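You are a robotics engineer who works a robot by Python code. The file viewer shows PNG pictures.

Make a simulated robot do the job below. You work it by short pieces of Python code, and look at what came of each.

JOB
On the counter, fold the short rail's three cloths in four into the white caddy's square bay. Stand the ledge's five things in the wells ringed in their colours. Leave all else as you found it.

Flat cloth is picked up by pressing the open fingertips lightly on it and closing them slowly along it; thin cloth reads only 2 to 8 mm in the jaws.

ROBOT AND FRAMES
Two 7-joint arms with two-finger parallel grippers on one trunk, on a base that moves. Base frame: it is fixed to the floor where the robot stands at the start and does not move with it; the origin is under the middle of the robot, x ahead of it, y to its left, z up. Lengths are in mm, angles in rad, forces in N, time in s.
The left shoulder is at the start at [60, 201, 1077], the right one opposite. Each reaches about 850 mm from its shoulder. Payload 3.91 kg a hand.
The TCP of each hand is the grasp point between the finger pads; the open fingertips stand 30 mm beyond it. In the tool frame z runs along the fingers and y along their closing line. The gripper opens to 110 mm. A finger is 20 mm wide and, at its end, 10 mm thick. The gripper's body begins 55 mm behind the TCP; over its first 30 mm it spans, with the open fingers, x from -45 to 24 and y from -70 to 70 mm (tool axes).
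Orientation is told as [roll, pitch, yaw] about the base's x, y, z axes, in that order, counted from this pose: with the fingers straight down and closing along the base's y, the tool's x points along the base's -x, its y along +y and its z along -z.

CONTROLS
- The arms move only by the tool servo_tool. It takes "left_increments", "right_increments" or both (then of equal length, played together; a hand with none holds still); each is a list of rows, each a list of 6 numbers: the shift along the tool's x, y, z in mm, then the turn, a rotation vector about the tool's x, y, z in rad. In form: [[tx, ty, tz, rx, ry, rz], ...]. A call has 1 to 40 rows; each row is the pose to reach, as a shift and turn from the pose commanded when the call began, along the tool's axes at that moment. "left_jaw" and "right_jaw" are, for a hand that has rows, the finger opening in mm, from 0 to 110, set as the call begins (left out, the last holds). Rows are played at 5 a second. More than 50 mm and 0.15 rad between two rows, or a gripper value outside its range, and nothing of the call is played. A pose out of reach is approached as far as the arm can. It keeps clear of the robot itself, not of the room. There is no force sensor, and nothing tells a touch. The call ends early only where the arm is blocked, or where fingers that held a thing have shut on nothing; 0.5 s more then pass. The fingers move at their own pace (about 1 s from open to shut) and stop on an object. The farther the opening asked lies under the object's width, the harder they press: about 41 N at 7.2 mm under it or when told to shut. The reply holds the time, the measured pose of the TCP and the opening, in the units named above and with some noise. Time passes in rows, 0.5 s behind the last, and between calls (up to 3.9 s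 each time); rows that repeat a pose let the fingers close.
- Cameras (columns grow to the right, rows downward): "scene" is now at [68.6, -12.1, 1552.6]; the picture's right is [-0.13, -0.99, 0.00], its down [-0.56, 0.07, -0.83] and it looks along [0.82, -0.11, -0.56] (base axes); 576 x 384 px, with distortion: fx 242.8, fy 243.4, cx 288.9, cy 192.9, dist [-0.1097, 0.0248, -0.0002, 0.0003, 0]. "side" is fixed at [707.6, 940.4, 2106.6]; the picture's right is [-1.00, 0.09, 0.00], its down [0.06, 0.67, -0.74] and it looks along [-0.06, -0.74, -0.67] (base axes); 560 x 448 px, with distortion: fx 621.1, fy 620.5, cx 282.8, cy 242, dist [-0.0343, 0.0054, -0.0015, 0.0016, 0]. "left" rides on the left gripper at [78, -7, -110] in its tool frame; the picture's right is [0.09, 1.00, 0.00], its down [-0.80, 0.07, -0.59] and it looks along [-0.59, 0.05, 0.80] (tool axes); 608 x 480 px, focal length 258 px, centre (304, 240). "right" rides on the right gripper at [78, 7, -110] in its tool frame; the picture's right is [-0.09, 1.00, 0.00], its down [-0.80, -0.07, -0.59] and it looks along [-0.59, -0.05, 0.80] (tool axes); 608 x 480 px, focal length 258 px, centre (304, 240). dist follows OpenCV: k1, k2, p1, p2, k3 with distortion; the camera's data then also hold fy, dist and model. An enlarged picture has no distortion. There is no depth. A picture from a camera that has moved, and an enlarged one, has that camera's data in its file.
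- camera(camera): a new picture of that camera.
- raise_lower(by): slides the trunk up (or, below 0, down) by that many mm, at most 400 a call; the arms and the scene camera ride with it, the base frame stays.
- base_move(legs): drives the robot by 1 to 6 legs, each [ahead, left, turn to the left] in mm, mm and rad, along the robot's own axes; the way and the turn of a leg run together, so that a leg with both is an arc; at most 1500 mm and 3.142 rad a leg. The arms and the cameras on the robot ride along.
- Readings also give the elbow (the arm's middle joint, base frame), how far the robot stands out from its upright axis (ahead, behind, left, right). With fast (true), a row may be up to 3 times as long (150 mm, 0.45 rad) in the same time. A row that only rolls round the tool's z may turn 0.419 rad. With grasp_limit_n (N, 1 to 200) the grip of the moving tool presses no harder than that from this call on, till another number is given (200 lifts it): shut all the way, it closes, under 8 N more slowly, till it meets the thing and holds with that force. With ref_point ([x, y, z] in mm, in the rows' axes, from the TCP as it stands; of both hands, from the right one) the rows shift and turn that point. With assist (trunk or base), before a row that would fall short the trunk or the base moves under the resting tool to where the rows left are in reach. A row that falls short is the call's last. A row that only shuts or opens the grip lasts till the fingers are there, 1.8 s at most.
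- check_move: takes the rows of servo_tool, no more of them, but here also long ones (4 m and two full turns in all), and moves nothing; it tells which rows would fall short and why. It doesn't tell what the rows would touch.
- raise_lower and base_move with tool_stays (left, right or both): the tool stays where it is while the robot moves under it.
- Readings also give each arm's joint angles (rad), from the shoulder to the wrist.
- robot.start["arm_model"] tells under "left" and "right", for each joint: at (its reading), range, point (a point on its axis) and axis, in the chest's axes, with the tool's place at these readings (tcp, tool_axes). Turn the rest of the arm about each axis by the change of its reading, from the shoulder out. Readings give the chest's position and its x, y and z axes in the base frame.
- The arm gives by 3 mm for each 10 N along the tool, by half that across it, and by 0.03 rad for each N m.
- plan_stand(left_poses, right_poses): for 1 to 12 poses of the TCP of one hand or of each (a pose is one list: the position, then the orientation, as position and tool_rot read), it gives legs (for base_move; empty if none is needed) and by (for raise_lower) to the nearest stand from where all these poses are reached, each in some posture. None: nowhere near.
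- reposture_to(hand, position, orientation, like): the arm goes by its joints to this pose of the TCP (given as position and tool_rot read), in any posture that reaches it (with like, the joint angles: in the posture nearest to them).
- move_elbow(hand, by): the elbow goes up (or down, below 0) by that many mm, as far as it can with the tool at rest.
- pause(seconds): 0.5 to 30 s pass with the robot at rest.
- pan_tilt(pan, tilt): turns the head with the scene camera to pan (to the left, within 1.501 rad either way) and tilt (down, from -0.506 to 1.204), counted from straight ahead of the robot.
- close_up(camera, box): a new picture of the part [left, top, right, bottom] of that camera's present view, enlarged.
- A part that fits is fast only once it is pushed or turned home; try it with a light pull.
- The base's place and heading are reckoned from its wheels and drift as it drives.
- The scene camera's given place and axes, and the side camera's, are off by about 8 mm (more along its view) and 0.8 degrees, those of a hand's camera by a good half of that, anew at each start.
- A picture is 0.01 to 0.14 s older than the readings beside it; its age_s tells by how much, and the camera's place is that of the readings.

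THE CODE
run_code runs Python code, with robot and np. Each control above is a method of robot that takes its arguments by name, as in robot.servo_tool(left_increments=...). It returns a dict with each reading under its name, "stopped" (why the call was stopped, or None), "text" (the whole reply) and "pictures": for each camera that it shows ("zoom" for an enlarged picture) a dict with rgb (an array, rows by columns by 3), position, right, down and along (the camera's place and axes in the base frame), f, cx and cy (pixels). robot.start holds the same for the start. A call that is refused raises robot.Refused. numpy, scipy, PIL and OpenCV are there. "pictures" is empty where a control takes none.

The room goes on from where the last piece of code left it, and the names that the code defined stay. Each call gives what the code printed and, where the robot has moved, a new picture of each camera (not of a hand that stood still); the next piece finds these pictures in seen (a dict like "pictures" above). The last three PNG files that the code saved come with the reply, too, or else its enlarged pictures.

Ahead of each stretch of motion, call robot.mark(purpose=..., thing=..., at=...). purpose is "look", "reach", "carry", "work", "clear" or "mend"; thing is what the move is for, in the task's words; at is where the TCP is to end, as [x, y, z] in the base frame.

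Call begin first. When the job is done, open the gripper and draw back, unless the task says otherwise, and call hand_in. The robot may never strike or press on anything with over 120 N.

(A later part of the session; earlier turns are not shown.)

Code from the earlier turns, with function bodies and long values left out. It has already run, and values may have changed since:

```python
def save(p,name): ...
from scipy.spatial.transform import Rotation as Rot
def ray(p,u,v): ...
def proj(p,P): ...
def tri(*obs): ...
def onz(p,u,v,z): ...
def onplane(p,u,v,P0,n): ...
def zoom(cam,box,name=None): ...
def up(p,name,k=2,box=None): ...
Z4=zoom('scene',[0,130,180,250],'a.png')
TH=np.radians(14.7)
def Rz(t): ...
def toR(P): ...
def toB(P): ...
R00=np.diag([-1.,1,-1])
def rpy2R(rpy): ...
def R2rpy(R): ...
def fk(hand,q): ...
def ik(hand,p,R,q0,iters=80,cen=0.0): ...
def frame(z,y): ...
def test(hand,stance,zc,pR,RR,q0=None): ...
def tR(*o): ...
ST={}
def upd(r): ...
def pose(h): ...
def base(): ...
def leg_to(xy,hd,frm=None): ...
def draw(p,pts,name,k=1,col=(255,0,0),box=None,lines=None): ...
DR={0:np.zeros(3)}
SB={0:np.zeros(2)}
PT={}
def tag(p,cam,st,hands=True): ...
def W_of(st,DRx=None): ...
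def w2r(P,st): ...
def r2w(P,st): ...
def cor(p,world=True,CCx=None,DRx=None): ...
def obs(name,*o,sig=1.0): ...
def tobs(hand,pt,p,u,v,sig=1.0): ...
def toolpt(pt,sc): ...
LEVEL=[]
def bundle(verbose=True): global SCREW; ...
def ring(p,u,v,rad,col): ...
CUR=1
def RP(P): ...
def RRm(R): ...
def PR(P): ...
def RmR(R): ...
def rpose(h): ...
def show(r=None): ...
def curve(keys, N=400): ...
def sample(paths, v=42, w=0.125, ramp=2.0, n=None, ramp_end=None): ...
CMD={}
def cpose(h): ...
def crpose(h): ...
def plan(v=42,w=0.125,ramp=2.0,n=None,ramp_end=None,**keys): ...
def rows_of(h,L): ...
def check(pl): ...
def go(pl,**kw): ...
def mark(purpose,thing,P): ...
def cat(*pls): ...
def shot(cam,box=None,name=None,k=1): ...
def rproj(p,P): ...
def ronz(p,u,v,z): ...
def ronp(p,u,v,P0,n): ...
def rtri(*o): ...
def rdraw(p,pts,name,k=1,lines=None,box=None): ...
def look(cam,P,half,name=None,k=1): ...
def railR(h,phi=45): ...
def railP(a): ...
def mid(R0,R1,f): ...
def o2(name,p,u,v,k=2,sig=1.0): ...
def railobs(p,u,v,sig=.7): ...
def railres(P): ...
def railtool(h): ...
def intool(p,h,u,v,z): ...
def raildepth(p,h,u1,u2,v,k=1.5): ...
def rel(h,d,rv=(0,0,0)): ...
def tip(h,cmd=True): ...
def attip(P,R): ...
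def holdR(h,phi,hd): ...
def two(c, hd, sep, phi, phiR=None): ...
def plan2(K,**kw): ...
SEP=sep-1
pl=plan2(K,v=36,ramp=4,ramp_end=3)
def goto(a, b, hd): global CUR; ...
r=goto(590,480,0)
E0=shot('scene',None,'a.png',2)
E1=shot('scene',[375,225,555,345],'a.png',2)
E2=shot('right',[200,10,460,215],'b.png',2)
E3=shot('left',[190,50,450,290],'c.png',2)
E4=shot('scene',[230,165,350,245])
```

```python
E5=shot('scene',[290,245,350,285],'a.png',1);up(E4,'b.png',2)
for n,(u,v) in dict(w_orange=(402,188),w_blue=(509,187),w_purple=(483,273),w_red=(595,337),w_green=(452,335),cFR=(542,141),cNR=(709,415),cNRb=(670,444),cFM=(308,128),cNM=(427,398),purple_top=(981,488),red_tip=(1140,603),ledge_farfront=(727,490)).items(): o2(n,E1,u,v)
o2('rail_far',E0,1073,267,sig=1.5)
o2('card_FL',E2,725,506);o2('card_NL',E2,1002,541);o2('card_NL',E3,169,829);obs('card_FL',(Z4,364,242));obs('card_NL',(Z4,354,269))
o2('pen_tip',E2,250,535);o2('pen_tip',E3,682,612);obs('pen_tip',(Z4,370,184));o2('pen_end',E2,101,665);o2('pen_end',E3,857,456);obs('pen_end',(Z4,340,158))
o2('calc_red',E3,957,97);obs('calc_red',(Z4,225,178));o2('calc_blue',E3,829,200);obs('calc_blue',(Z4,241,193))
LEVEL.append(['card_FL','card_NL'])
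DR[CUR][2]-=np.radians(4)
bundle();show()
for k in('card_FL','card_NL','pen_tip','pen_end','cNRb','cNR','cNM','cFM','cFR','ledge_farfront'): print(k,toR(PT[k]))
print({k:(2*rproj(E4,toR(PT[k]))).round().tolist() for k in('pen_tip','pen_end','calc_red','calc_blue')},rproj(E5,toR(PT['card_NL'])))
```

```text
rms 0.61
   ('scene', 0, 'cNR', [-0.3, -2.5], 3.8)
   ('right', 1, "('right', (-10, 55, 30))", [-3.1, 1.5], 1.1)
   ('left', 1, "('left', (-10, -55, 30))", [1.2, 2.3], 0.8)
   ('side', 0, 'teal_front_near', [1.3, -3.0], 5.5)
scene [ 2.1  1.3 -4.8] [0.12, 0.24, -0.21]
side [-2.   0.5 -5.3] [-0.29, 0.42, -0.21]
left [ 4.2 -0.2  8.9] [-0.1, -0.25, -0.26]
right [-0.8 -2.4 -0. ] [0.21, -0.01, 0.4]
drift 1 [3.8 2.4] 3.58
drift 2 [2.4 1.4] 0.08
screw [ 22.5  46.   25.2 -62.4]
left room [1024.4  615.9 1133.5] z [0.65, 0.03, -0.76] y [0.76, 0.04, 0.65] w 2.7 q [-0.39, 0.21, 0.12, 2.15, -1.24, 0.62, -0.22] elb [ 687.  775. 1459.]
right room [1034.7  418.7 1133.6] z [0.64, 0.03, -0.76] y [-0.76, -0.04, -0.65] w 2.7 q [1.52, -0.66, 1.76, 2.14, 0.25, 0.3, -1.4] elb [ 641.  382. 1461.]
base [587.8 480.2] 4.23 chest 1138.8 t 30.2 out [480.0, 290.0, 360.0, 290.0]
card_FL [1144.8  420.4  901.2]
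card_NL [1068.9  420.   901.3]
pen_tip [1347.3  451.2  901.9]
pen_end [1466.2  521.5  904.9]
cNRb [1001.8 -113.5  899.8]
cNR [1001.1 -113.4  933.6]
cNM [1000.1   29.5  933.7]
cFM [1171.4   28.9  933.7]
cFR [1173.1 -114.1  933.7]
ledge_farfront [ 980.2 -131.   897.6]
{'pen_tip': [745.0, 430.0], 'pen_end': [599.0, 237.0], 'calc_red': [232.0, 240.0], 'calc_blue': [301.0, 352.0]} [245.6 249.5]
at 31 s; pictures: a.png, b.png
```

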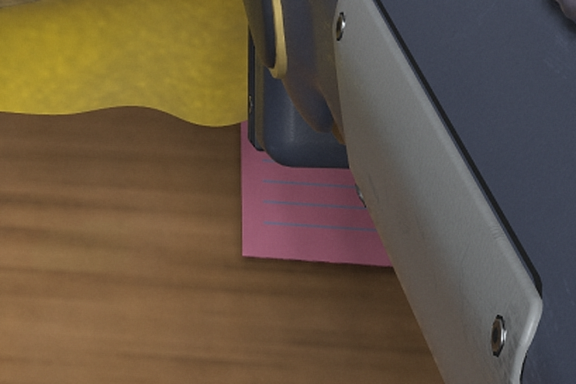

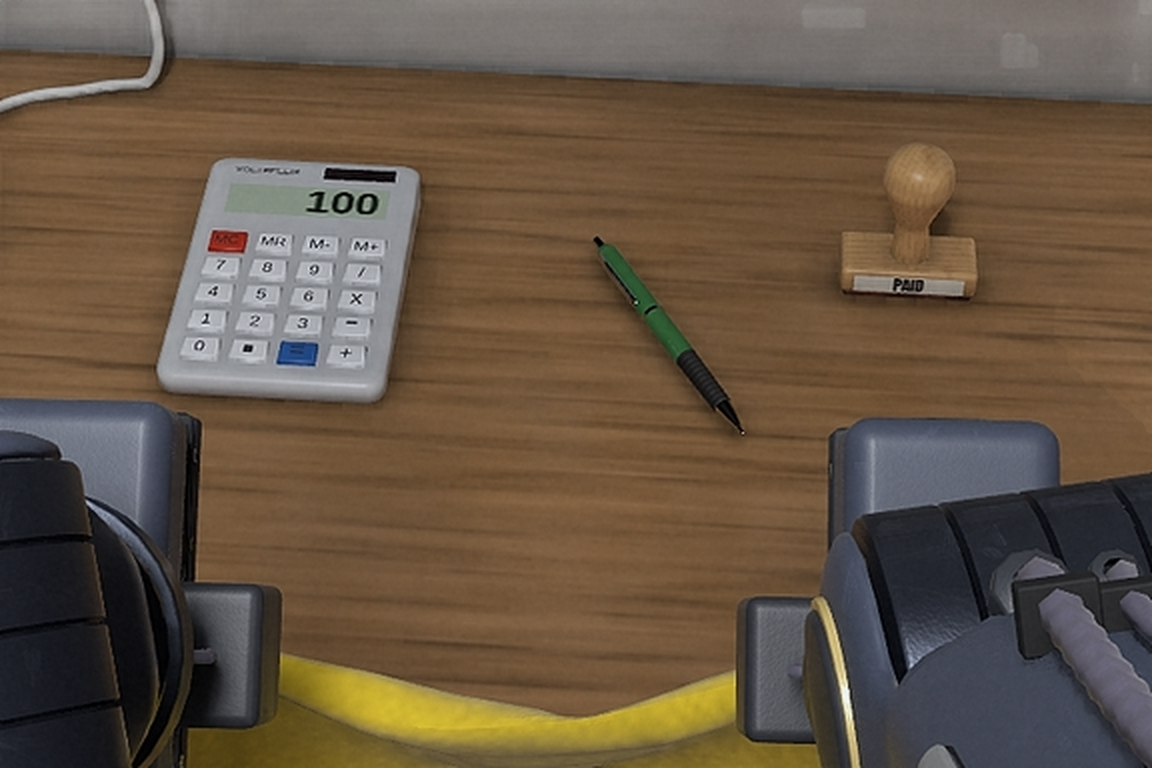

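```python
for n,(u,v) in dict(pen_tip=(743,433),pen_end=(596,238),calc_red=(226,240),calc_blue=(297,352)).items(): o2(n,E4,u,v)
obs('card_NL',(E5,243,256))
bundle(False);print(toR(PT['card_NL']),toR(PT['cNRb']),DR[CUR])
ZC=900.0
def laydown(bc,a0,hd=0,phi=45):
    f=Rz(np.radians(hd))@np.array([1.,0,0]);c=np.array([a0,bc,ZC])
    P=lambda d,z:two(c+f*d+[0,0,z],hd,SEP,phi)
    p1=plan2([P(125,190),P(150,130),P(128,108)],v=30,ramp=2,ramp_end=0.01)
    keys=[P(128,108),P(100,80),P(50,34),P(18,16),P(0,15)]
    p2=sample({'left':curve([k[0] for k in keys]),'right':curve([k[1] for k in keys])},v=20,ramp=0.01,ramp_end=3)
    return cat(p1,p2)
pl=laydown(568,1062)
check(pl);print([(p+30*R[:,2]).round().tolist() for p,R in pl['right']])
mark('carry','yellow cloth onto the counter',pl['right'][-1][0])
r=go(pl);show(r)
C1=look('scene',[1100,568,900],90,'a.png',1.5)
```

```text
[1069.   419.3  901. ] [1000.9 -114.   900.5] [ 2.8  1.5 -0. ]
19 rows: every row is in reach
[[1061.0, 421.0, 1110.0], [1080.0, 428.0, 1106.0], [1105.0, 438.0, 1102.0], [1130.0, 447.0, 1096.0], [1155.0, 456.0, 1088.0], [1179.0, 464.0, 1078.0], [1199.0, 469.0, 1060.0], [1203.0, 469.0, 1032.0], [1190.0, 469.0, 1008.0], [1177.0, 469.0, 995.0], [1163.0, 469.0, 982.0], [1149.0, 469.0, 969.0], [1135.0, 469.0, 956.0], [1121.0, 469.0, 943.0], [1106.0, 469.0, 931.0], [1090.0, 469.0, 922.0], [1075.0, 469.0, 917.0], [1065.0, 469.0, 915.0], [1062.0, 469.0, 915.0]]
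left err tool [-0.5  0.   0.1] rot [0.0, -0.001, 0.001]
right err tool [0.2 0.4 0.1] rot [-0.001, 0.0, -0.002]
left room [1040.9  666.   936.2] z [0.71, -0.0, -0.71] y [0.71, -0.0, 0.71] w 2.7 q [0.18, 0.78, 0.26, 2.29, -2.69, 0.8, 0.81] elb [ 856.  821. 1350.]
right room [1040.6  469.3  935.8] z [0.71, -0.0, -0.71] y [-0.71, -0.0, -0.71] w 2.7 q [1.96, -1.17, 2.4, 2.16, 0.45, -0.37, -1.16] elb [ 762.  514. 1361.]
base [588.3 480.1] 4.14 chest 1139.0 t 35.3 out [500.0, 290.0, 400.0, 300.0]
at 35 s; pictures: scene, right, left, side, a.png
```

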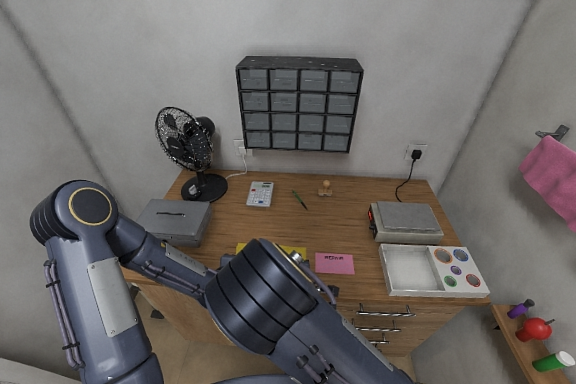

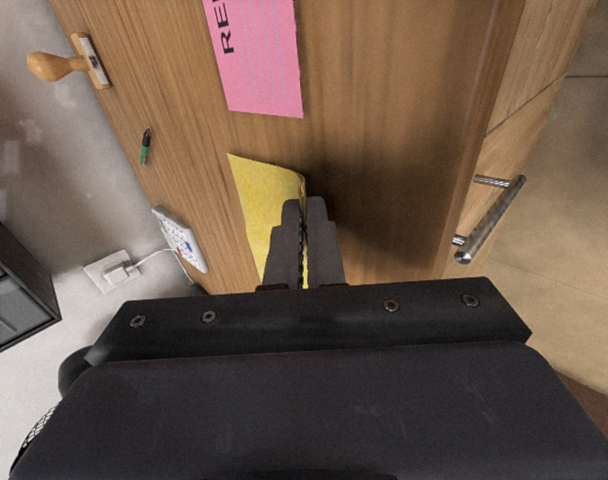

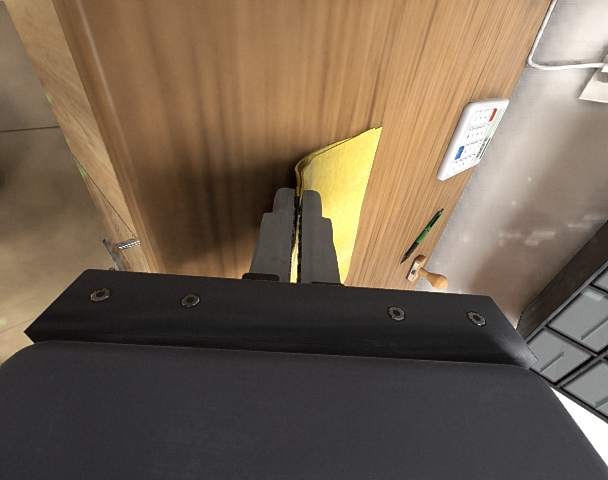

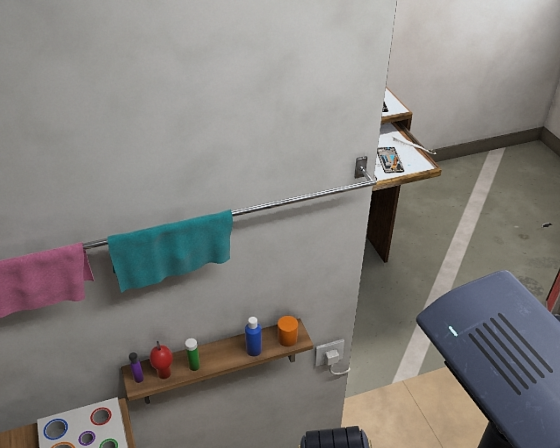

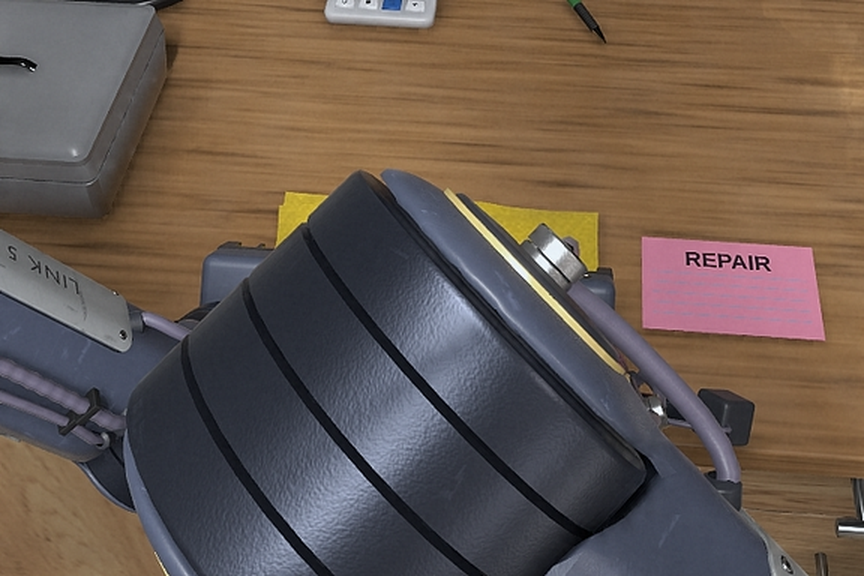

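```python
C2=shot('left',[270,110,410,220],'b.png',1.5);C3=shot('right',[200,130,340,240],'c.png',1.5)
RL_,RR_=crpose('left')[1],crpose('right')[1]
hold={h:[crpose(h)]*2 for h in('left','right')}
pl=plan(left=[rel('left',[0,0,-45]),attip([1010,690,1020],RL_),attip([1010,770,1090],holdR('left',35,0))],right=[rel('right',[0,0,-45]),attip([1015,465,1000],RR_),attip([1040,460,1060],holdR('right',25,0))],v=36,ramp=4,ramp_end=2)
pl=cat(hold,pl);check(pl)
mark('clear','yellow cloth',pl['right'][-1][0])
r=go(pl,left_jaw=16,right_jaw=16);show(r)
C1=look('scene',[1100,568,900],90,'a.png',1.5)
```

```text
12 rows: every row is in reach
left err tool [ 0.6  0.4 -0.3] rot [0.002, -0.001, -0.004]
right err tool [ 0.2  0.3 -0.3] rot [-0.0, 0.002, -0.005]
left room [ 993.   770.6 1115. ] z [0.57, -0.0, -0.82] y [0.82, 0.0, 0.57] w 15.6 q [0.11, -0.02, 0.04, 2.2, -0.58, 0.38, -1.33] elb [ 616.  796. 1457.]
right room [1026.9  459.8 1087.3] z [0.42, -0.0, -0.91] y [-0.91, -0.0, -0.42] w 15.6 q [1.7, -0.79, 1.97, 1.98, 0.36, 0.56, -1.36] elb [ 681.  424. 1444.]
base [588.3 480.1] 4.14 chest 1139.1 t 38.9 out [470.0, 290.0, 380.0, 290.0]
at 39 s; pictures: scene, right, left, side, b.png, c.png, a.png
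```

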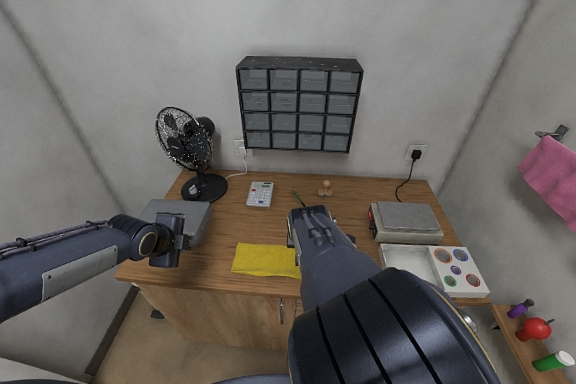

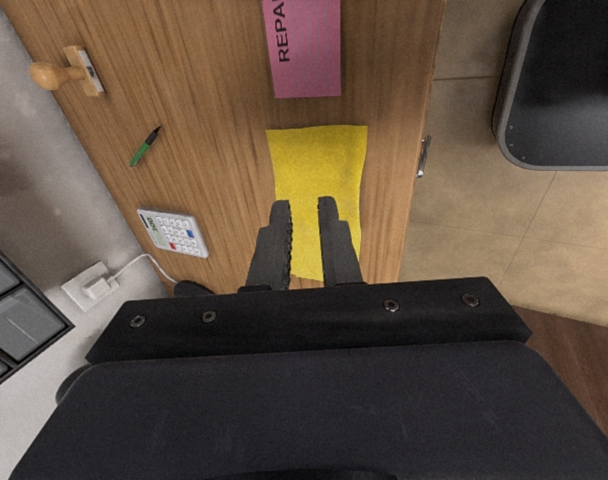

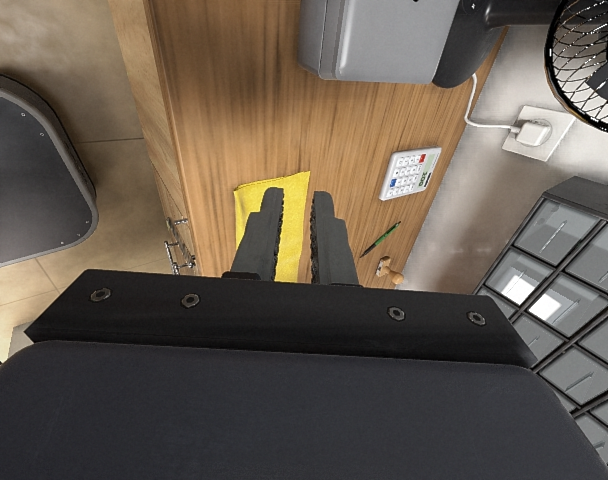

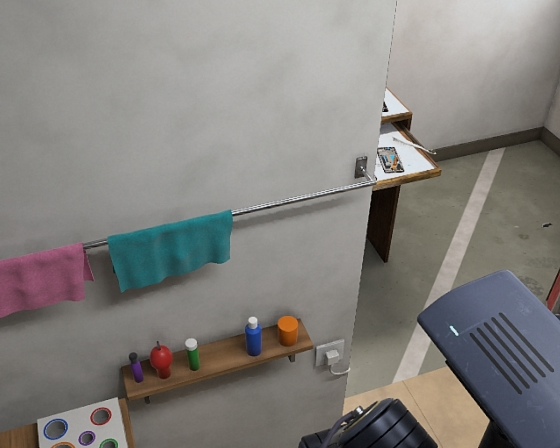

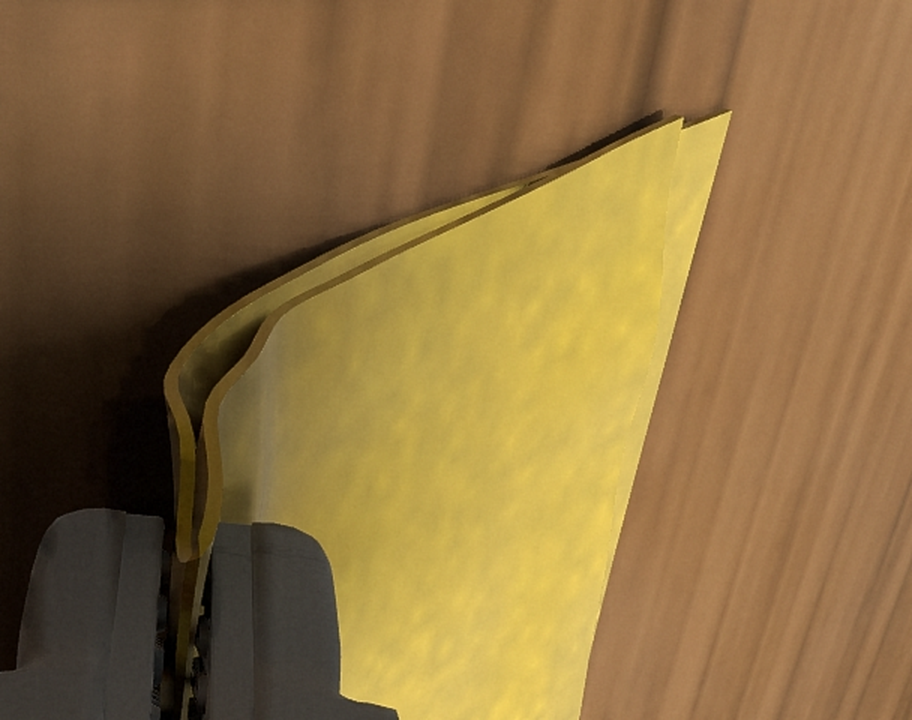

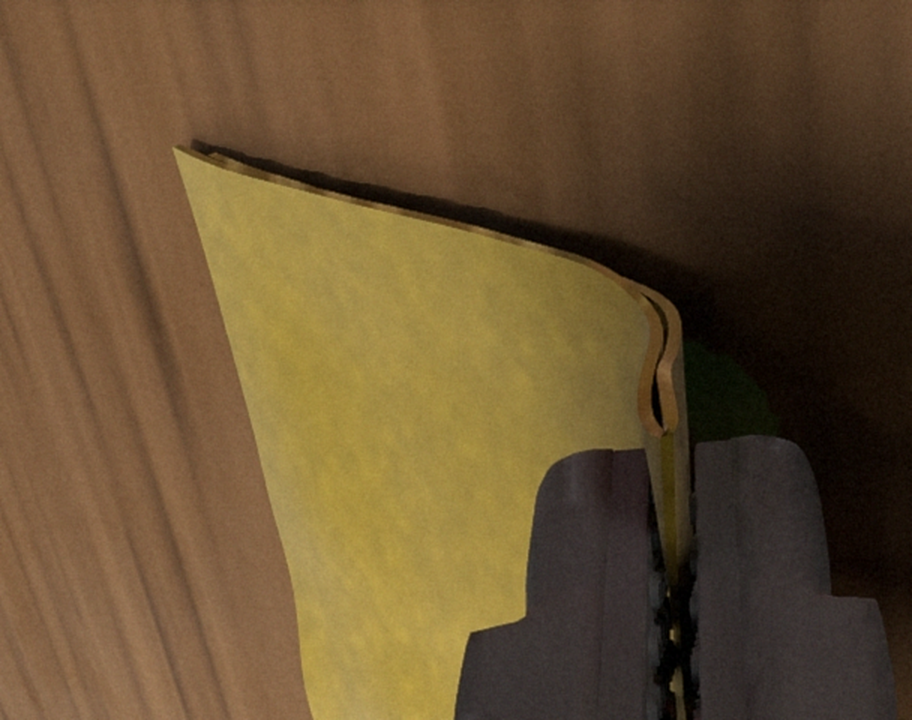

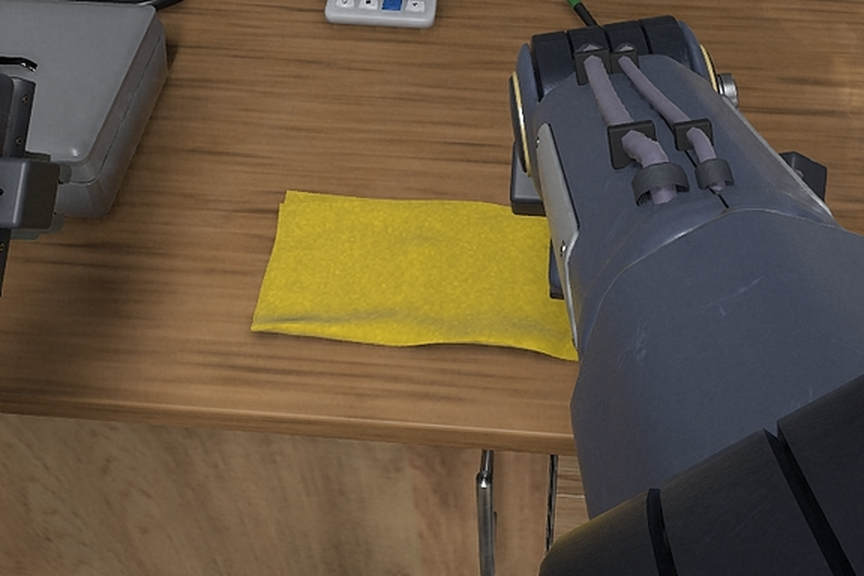

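```python
F1=shot('right',[230,100,400,234],'a.png',1.5);F2=shot('scene',[372,232,498,316],'b.png',2)
for n,(u,v) in dict(FLc=(287,191),FLtop=(280,204),NLc=(251,329)).items(): print(n,ronz(C1,u/1.5,v/1.5,902))
def down(yaw=0,tilt=0):
    # fingers down, closing along room b turned by yaw; tilt>0 leans the wrist toward tool -y
    return Rz(np.radians(yaw))@Rot.from_rotvec([np.radians(tilt),0,0]).as_matrix()@R00
def chest():
    return np.array(ST['chest position']),np.array(ST['chest axes']).T
def ikroom(h,p,R,q0,cen=0.3):
    c,C=chest();q,ep,er,P=ik(h,C.T@(RP(p)-c),C.T@RRm(R),q0,cen=cen);return q,ep,er,PR(P@C.T+c)
def fkroom(h,q):
    c,C=chest();p,R,P,A=fk(h,q);return PR(C@p+c),RmR(C@R),PR(P@C.T+c)
q0=np.array(ST['right_joint angles'])
for qs in([-0.5,0.5,0,1.5,0,1,0],[0.3,0.6,0.8,1.5,0,1,0],[0.6,0.6,1.3,1.5,-.5,1,0]):
    q,ep,er,P=ikroom('right',[1105,566,1040],down(),qs,cen=0);print(q.round(2).tolist(),ep,er,P[3])
    print([ (fkroom('right',q0+(q-q0)*t)[0]).round().tolist() for t in np.linspace(0,1,7)])
```

```text
FLc [1163.2  696.   902. ]
FLtop [1150.6  698.5  902. ]
NLc [1044.1  693.6  902. ]
[-0.66, 0.99, -0.24, 1.19, -0.11, 1.15, 0.64] 0.01045623336294467 1.941317199810345e-05 [ 875.8  396.7 1372. ]
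[[1025.0, 460.0, 1088.0], [1032.0, 470.0, 1262.0], [1038.0, 430.0, 1350.0], [1078.0, 410.0, 1336.0], [1119.0, 447.0, 1247.0], [1124.0, 514.0, 1130.0], [1105.0, 566.0, 1040.0]]
[-0.42, 0.99, 0.22, 1.19, -0.51, 1.22, 0.86] 0.006720543076849236 2.1182007718160785e-05 [ 914.6  343.3 1352.4]
[[1025.0, 460.0, 1088.0], [1028.0, 476.0, 1249.0], [1030.0, 444.0, 1340.0], [1064.0, 419.0, 1341.0], [1109.0, 443.0, 1267.0], [1124.0, 506.0, 1153.0], [1105.0, 566.0, 1040.0]]
[-0.24, 1.06, 0.57, 1.19, -0.8, 1.33, 1.01] 0.002161218378801615 4.957770150213902e-06 [ 944.   309.5 1320. ]
[[1025.0, 460.0, 1088.0], [1024.0, 480.0, 1240.0], [1023.0, 452.0, 1330.0], [1054.0, 423.0, 1339.0], [1101.0, 439.0, 1275.0], [1123.0, 499.0, 1163.0], [1105.0, 566.0, 1040.0]]
at 39 s; pictures: a.png, b.png
```

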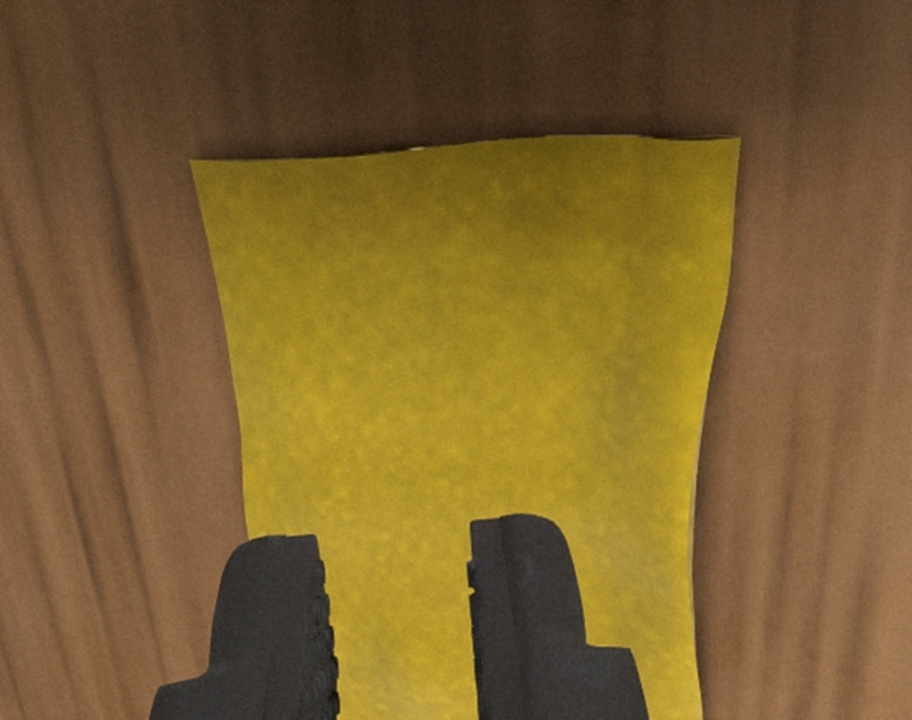

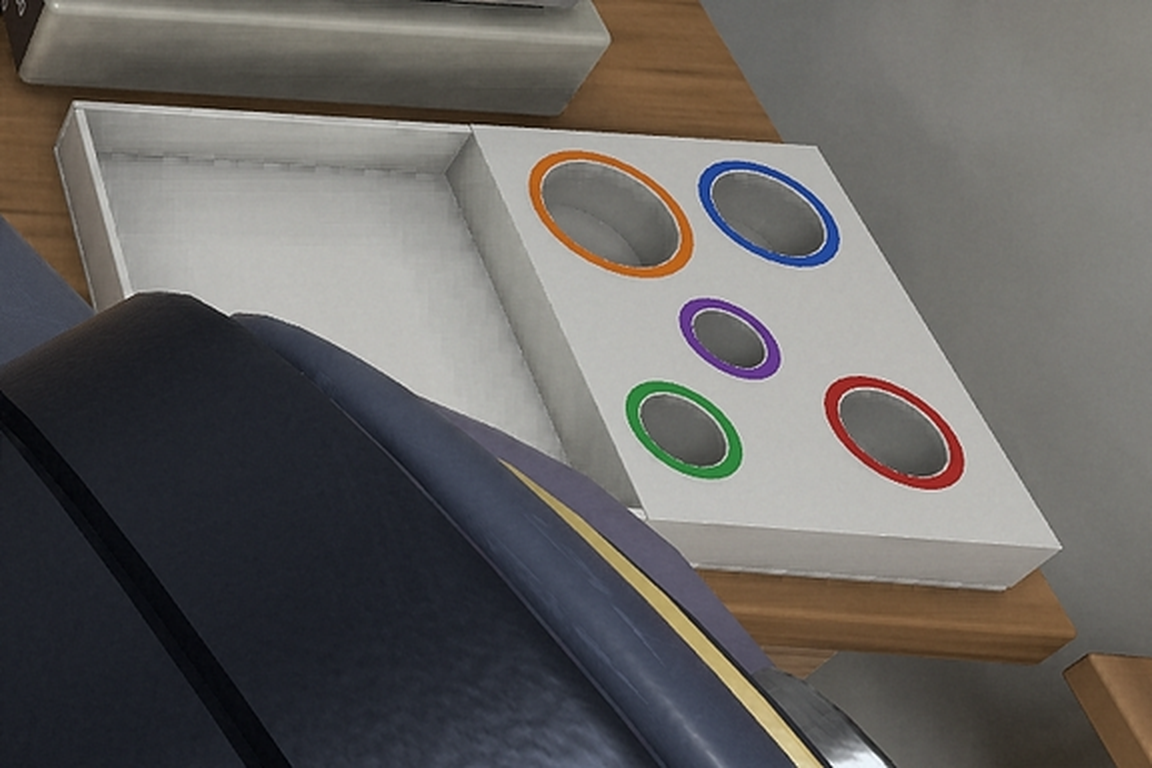

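```python
for n,(u,v) in dict(FRc=(190,160),NRc=(741,138)).items(): print(n,ronz(F1,u/1.5,v/1.5,902))
for n,(u,v) in dict(FLo=(74,100),FLi=(83,109),FMi=(476,133),NMi=(640,508)).items(): print(n,ronz(F2,u/2,v/2,933.7))
print('floor corner',ronp(F2,446/2,175/2,[0,29,0],[0,1,0]),'left wall foot',ronp(F2,54/2,147/2,[1171.4,0,0],[1,0,0]))
keys=[attip([1103,570,960],down()),attip([1103,570,900],down()),attip([1103,570,1060],down()),attip([1085,170,1040],down()),attip([1085,70,926],down(0,-35)),attip([1085,30,1000],down(0,-35))]
print(down(0,-35)[:,2],down(0,35)[:,2])
keys=[attip([1103,570,960],down()),attip([1103,570,900],down()),attip([1103,570,1060],down()),attip([1085,170,1040],down()),attip([1085,70,926],down(0,35)),attip([1085,30,1000],down(0,35))]
print(robot.check_move(right_increments=rows_of('right',keys))['text'])
```

```text
FRc [1164.7  453.3  902. ]
NRc [1039.7  447.3  902. ]
FLo [1172.1  195.3  933.7]
FLi [1167.5  192.4  933.7]
FMi [1168.    27.4  933.7]
NMi [1003.9   29.7  933.7]
floor corner [1167.1   29.   904.2] left wall foot [1171.4  195.6  900.5]
[ 0.  -0.6 -0.8] [ 0.   0.6 -0.8]
right hand would fall short: row 4, 5, 6 (row 4: joint 1 at its end (1 is at the shoulder); short by 121.0 mm and 0.0 rad; another posture of the arm reaches the last pose; with assist the robot looks for a place from which the rows are in reach)
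at 39 s; pictures: scene, side
```

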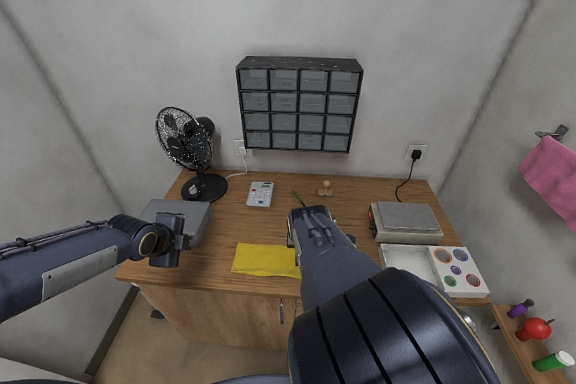

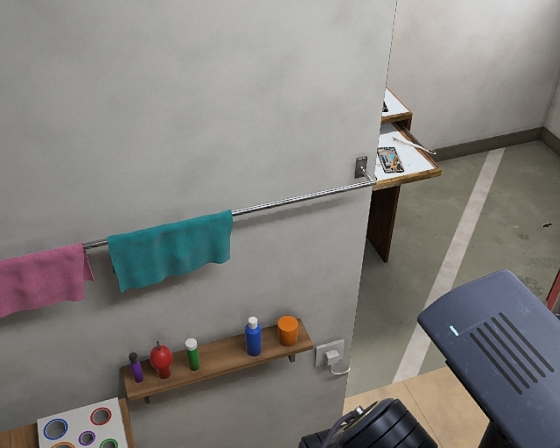

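```python
def repost(h,p,R,like):
    r=upd(robot.reposture_to(hand=h,position=RP(p).round(1).tolist(),orientation=R2rpy(RRm(R)).round(4).tolist(),like=[float(x) for x in like]))
    CMD[h]=(RP(p),RRm(R));show(r);return r
pp=np.array([1101,573,1020.])
q,ep,er,P=ikroom('right',pp,down(),[0.3,0.6,0.8,1.5,0,1,0],cen=0)
mark('reach','middle of the halved yellow cloth',pp)
try:
    r=repost('right',pp,down(),q)
except robot.Refused as e: print('refused',e)
```

```text
left room [ 992.9  770.5 1114.8] z [0.57, 0.0, -0.82] y [0.82, 0.01, 0.57] w 15.6 q [0.11, -0.02, 0.04, 2.2, -0.58, 0.38, -1.33] elb [ 615.  795. 1457.]
right room [1101.2  572.6 1019.9] z [-0.0, 0.0, -1.0] y [0.0, 1.0, 0.0] w 15.6 q [-0.43, 1.02, 0.2, 1.21, -0.51, 1.17, 0.89] elb [ 917.  349. 1347.]
base [588.3 480.1] 4.14 chest 1138.8 t 43.4 out [570.0, 290.0, 380.0, 290.0]
at 43 s; pictures: scene, right, side
```

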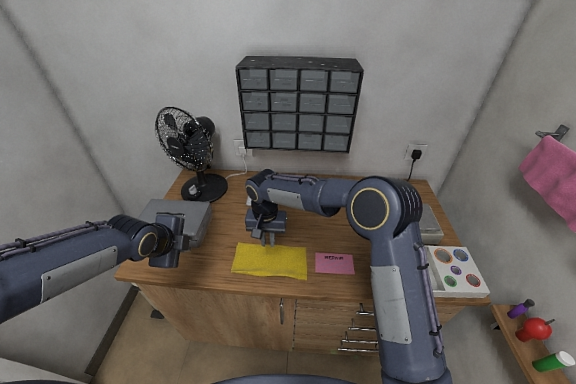

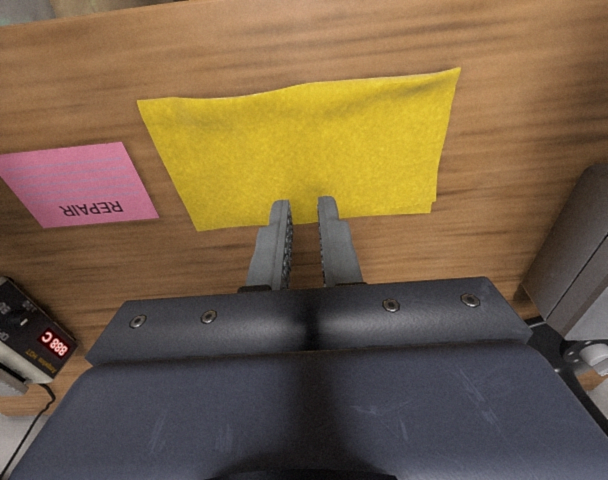

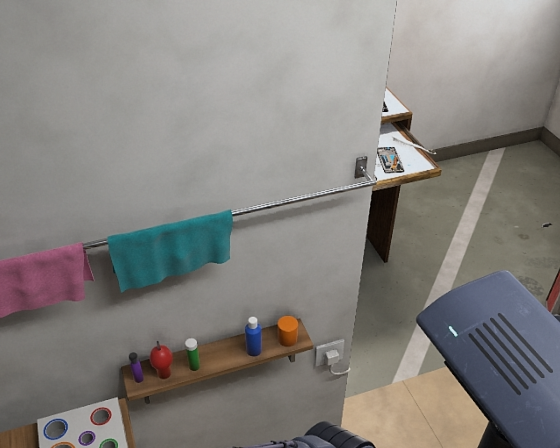

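```python
G1=shot('right',[90,80,260,250],'a.png',2);G2=shot('right',[340,50,510,230],'b.png',2);G3=shot('scene',[225,232,365,292],'c.png',2)
```

```text
at 43 s; pictures: a.png, b.png, c.png
```

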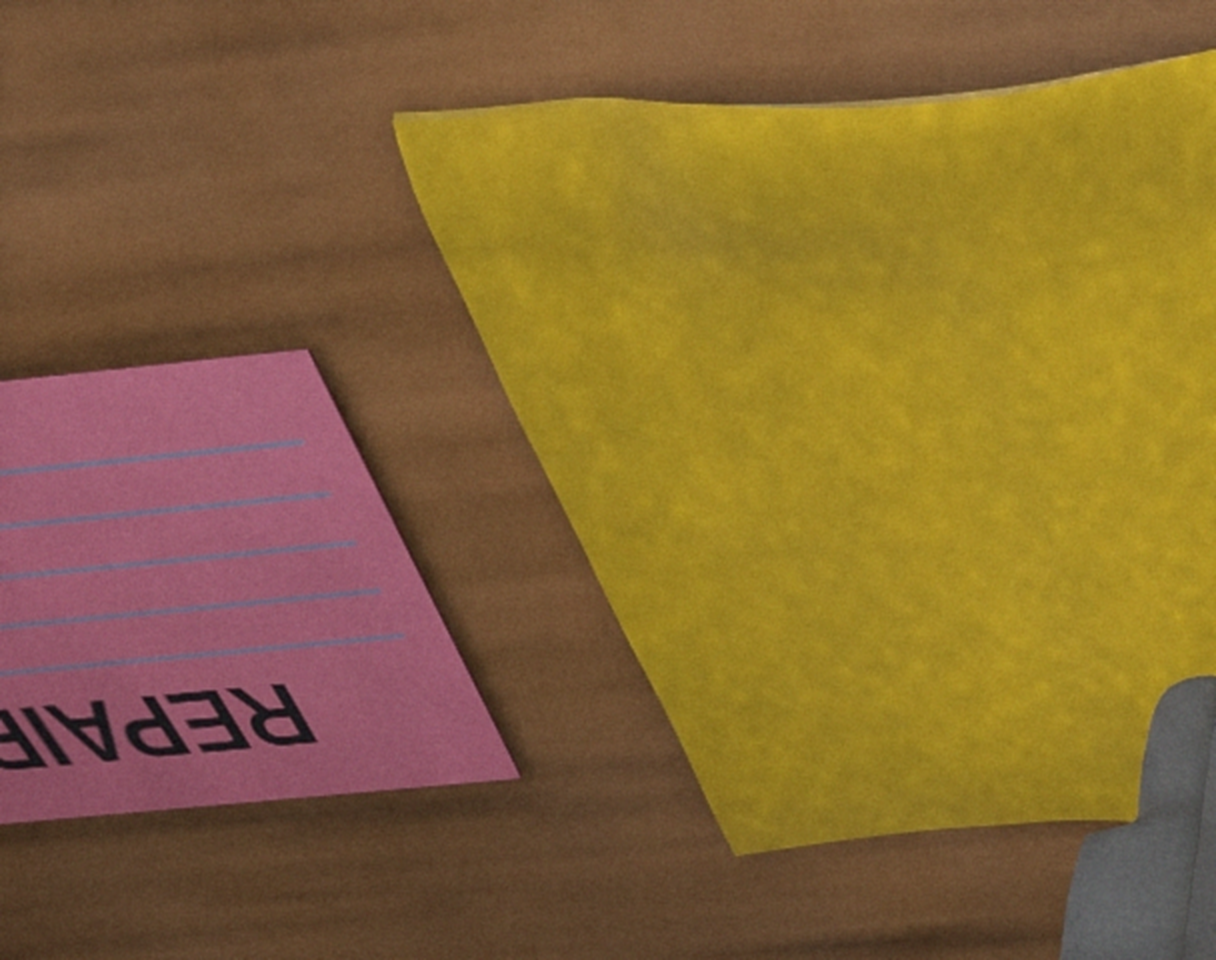

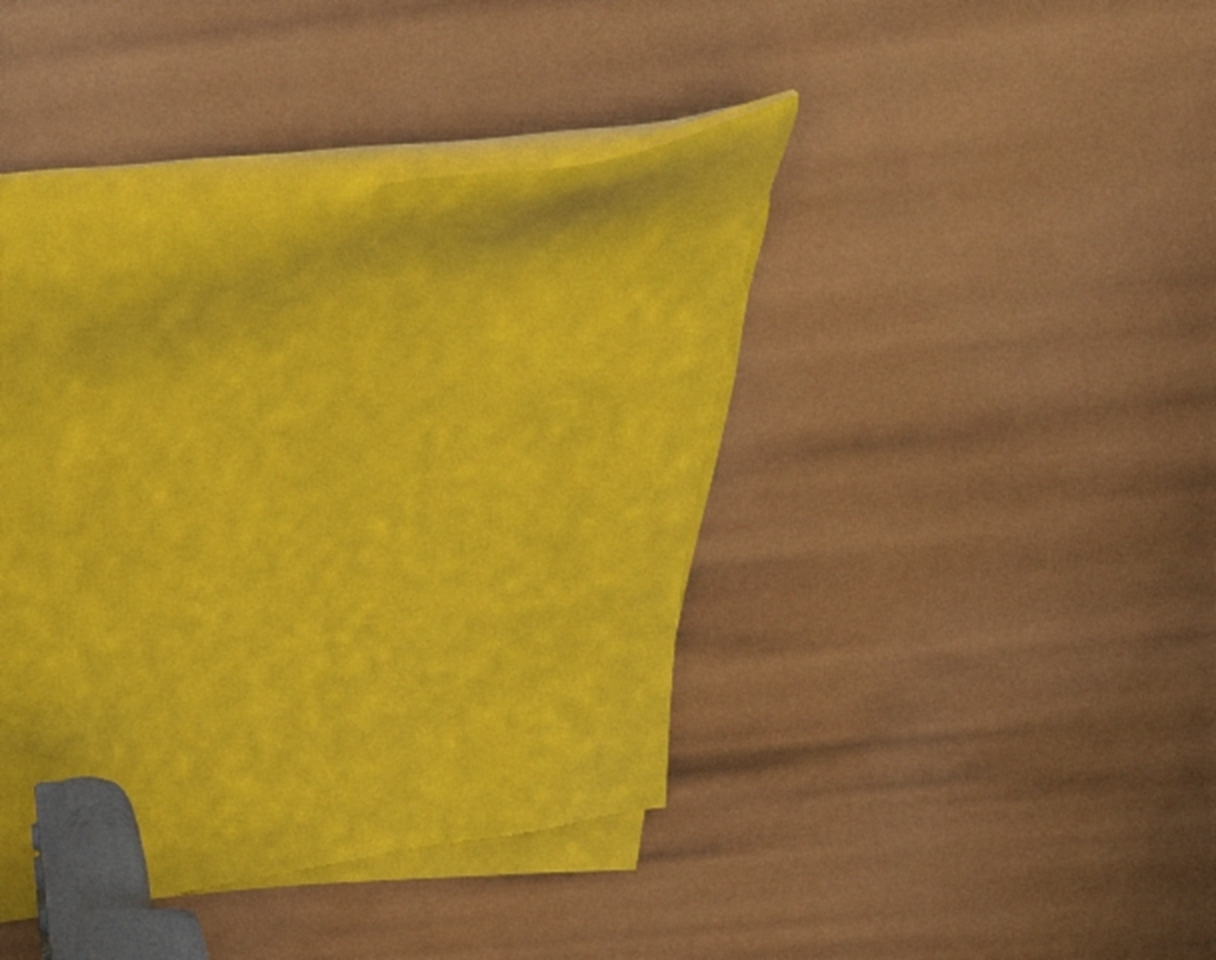

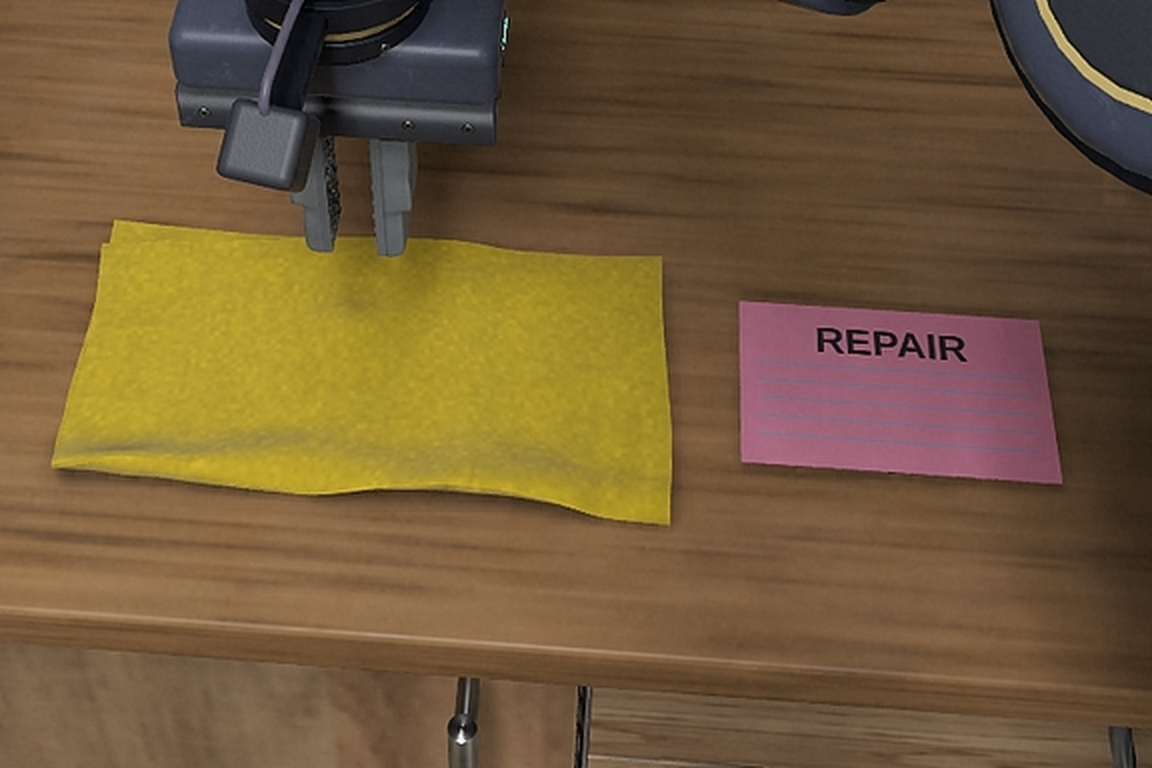

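```python
o2('card_NL',G1,308,349);o2('card_FL',G1,520,778);o2('card_NL',G3,742,462);o2('card_FL',G3,739,301)
o2('card_FR',G3,1039,321);o2('card_NR',G3,1062,484);obs('card_FR',(Z4,452,224));obs('card_NR',(Z4,447,251))
FR2=shot('right');obs('card_FR',(FR2,43,228))
o2('y_FR',G1,735,856);o2('y_FR',G3,661,257);o2('y_FR',F1,190,160,1.5)
o2('y_NR',G1,394,114);o2('y_NR',G3,670,525);o2('y_NR',F1,741,138,1.5)
o2('y_FLb',G2,636,869);o2('y_FLb',G3,115,220)
o2('y_FLt',G2,666,808);o2('y_FLt',G3,101,244)
o2('y_NL',G2,797,91);o2('y_NL',G3,52,466)
for pt,(u,v) in {'o+':(204,112),'i-':(408,125),'o-':(467,128)}.items(): tobs('right',pt,G3,u/2,v/2)
LEVEL[-1]=['card_FL','card_NL','card_FR','card_NR']
bundle()
for k in PT:
    if k.startswith(('y_','card','cN','cF')): print(k,toR(PT[k]))
print('mid fold',ronz(G3,350/2,492/2,906),'mid hem',ronz(G3,390/2,238/2,903))
```

```text
rms 0.61
   ('right', 1, "('right', (-10, 55, 30))", [-3.2, 1.5], 1.2)
   ('side', 0, 'teal_front_near', [0.9, -2.9], 5.2)
scene [ 2.5  1.8 -3.8] [0.17, 0.26, -0.24]
side [-2.2  0.5 -2.5] [-0.27, 0.42, -0.17]
left [ 4.2 -0.2  8.8] [-0.08, -0.24, -0.28]
right [-0.8 -2.4 -0.1] [0.24, -0.01, 0.43]
drift 1 [4.9 2. ] 3.54
drift 2 [2.2 0.9] -0.02
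screw [ 22.7  45.8  25.1 -62.6]
cFM [1170.2   27.7  934.4]
cFR [1171.9 -115.1  934.4]
cNM [999.3  28.5 934.3]
cNR [1000.3 -114.2  934.3]
cNRb [1001.  -114.4  900.4]
card_FL [1144.4  419.   900.3]
card_NL [1068.5  418.9  900.3]
card_FR [1144.3  292.1  900.3]
card_NR [1067.6  292.   900.3]
y_FLb [1169.2  697.5  894.7]
y_FLt [1156.6  701.1  893.9]
y_FR [1164.   452.7  901.5]
y_NL [1041.2  690.8  905.1]
y_NR [1039.4  447.   900.2]
mid fold [1039.   572.2  906. ] mid hem [1162.7  572.2  903. ]
at 43 s; pictures: none, as the robot has not moved
```

```python
pc=np.array([1101,572,899.7])
pl=plan(right=[attip(pc,down())],v=24,ramp=1.5,ramp_end=4)
mark('reach','middle of the halved yellow cloth',pl['right'][-1][0])
r=go(pl,right_jaw=36);show(r);print(tip('right',False))
B2=shot('right',[214,120,394,262],'a.png',1.5)
```

```text
right err tool [ 0.3  0.3 -1.7] rot [0.002, 0.002, 0.002]
left room [ 992.1  770.  1115. ] z [0.57, 0.0, -0.82] y [0.82, 0.0, 0.57] w 15.6 q [0.11, -0.02, 0.04, 2.2, -0.58, 0.38, -1.33] elb [ 614.  795. 1457.]
right room [1100.7  572.3  931.4] z [-0.0, -0.0, -1.0] y [0.0, 1.0, -0.0] w 35.7 q [-0.4, 1.15, 0.15, 1.25, -0.55, 0.99, 0.91] elb [ 939.  367. 1309.]
base [587.6 479.7] 4.13 chest 1138.9 t 45.0 out [580.0, 290.0, 380.0, 290.0]
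[1100.7  572.2  901.4]
at 45 s; pictures: scene, right, side, a.png
```

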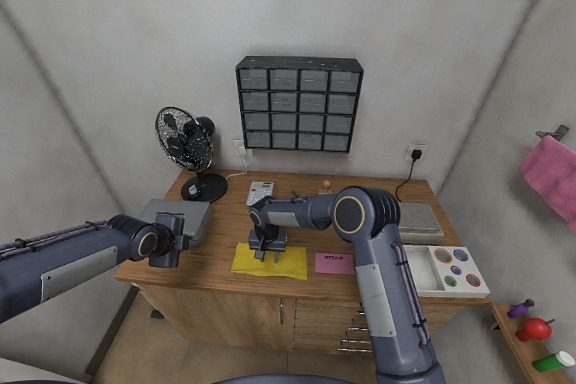

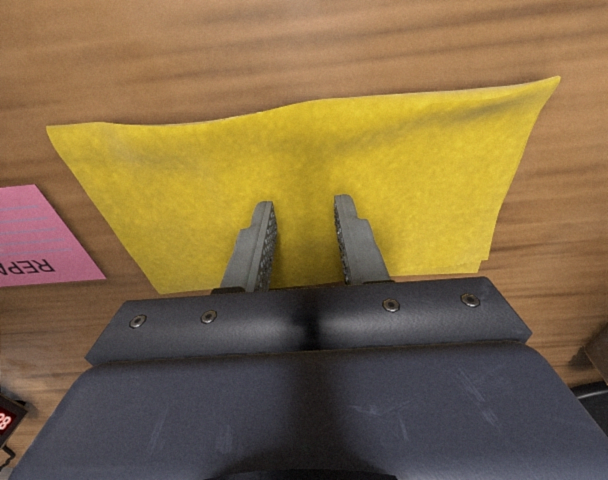

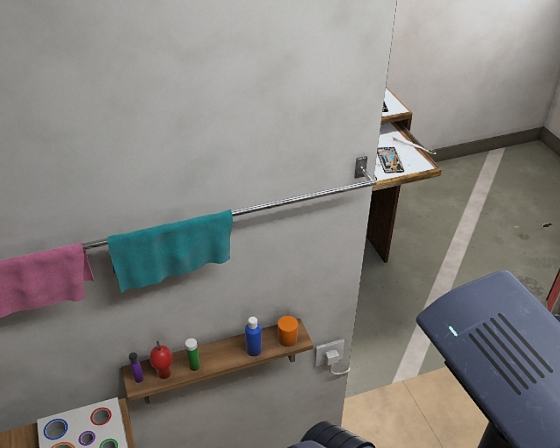

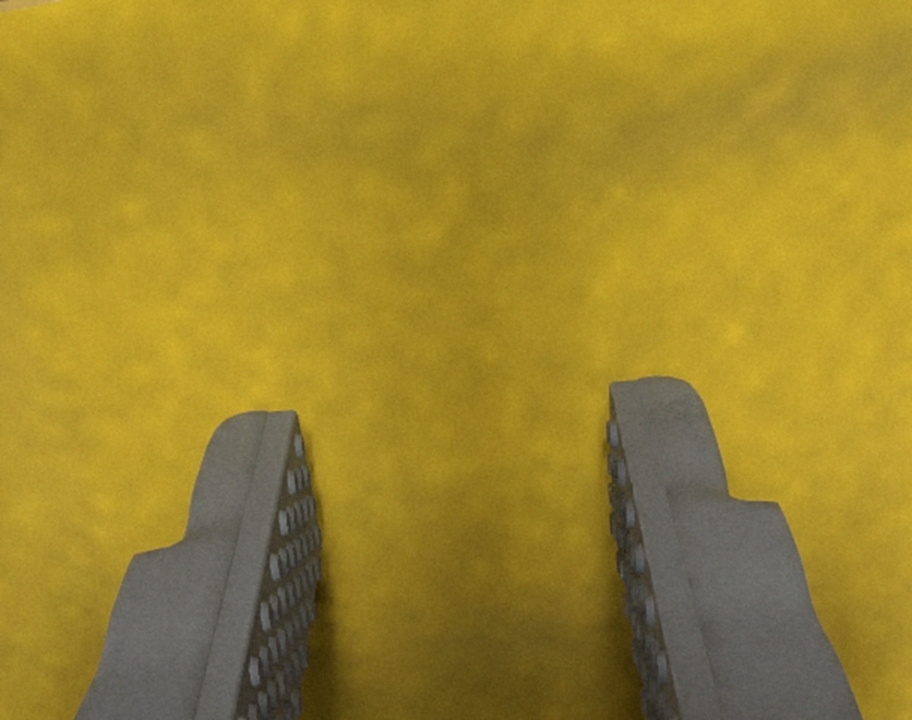

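```python
mark('work','yellow cloth, second fold',pl['right'][-1][0])
r=go({'right':[rel('right',[0,0,0.6])]},right_jaw=0,grasp_limit_n=7);show(r);print(tip('right',False))
B2=shot('right',[184,70,424,290],'a.png',1.5);G3=shot('scene',[215,225,325,292],'c.png',1.5)
```

```text
right err tool [-0.4  0.7 -2.3] rot [-0.0, 0.002, 0.004]
left room [ 992.2  770.1 1114.9] z [0.57, 0.0, -0.82] y [0.82, 0.0, 0.57] w 15.6 q [0.11, -0.02, 0.04, 2.2, -0.58, 0.38, -1.33] elb [ 614.  796. 1457.]
right room [1101.4  572.7  931.4] z [-0.0, 0.0, -1.0] y [0.0, 1.0, 0.0] w 8.7 q [-0.4, 1.16, 0.15, 1.24, -0.55, 0.99, 0.91] elb [ 939.  367. 1308.]
base [587.6 479.7] 4.13 chest 1138.8 t 47.4 out [580.0, 290.0, 380.0, 290.0]
[1101.3  572.7  901.4]
at 47 s; pictures: scene, right, side, a.png, c.png
```

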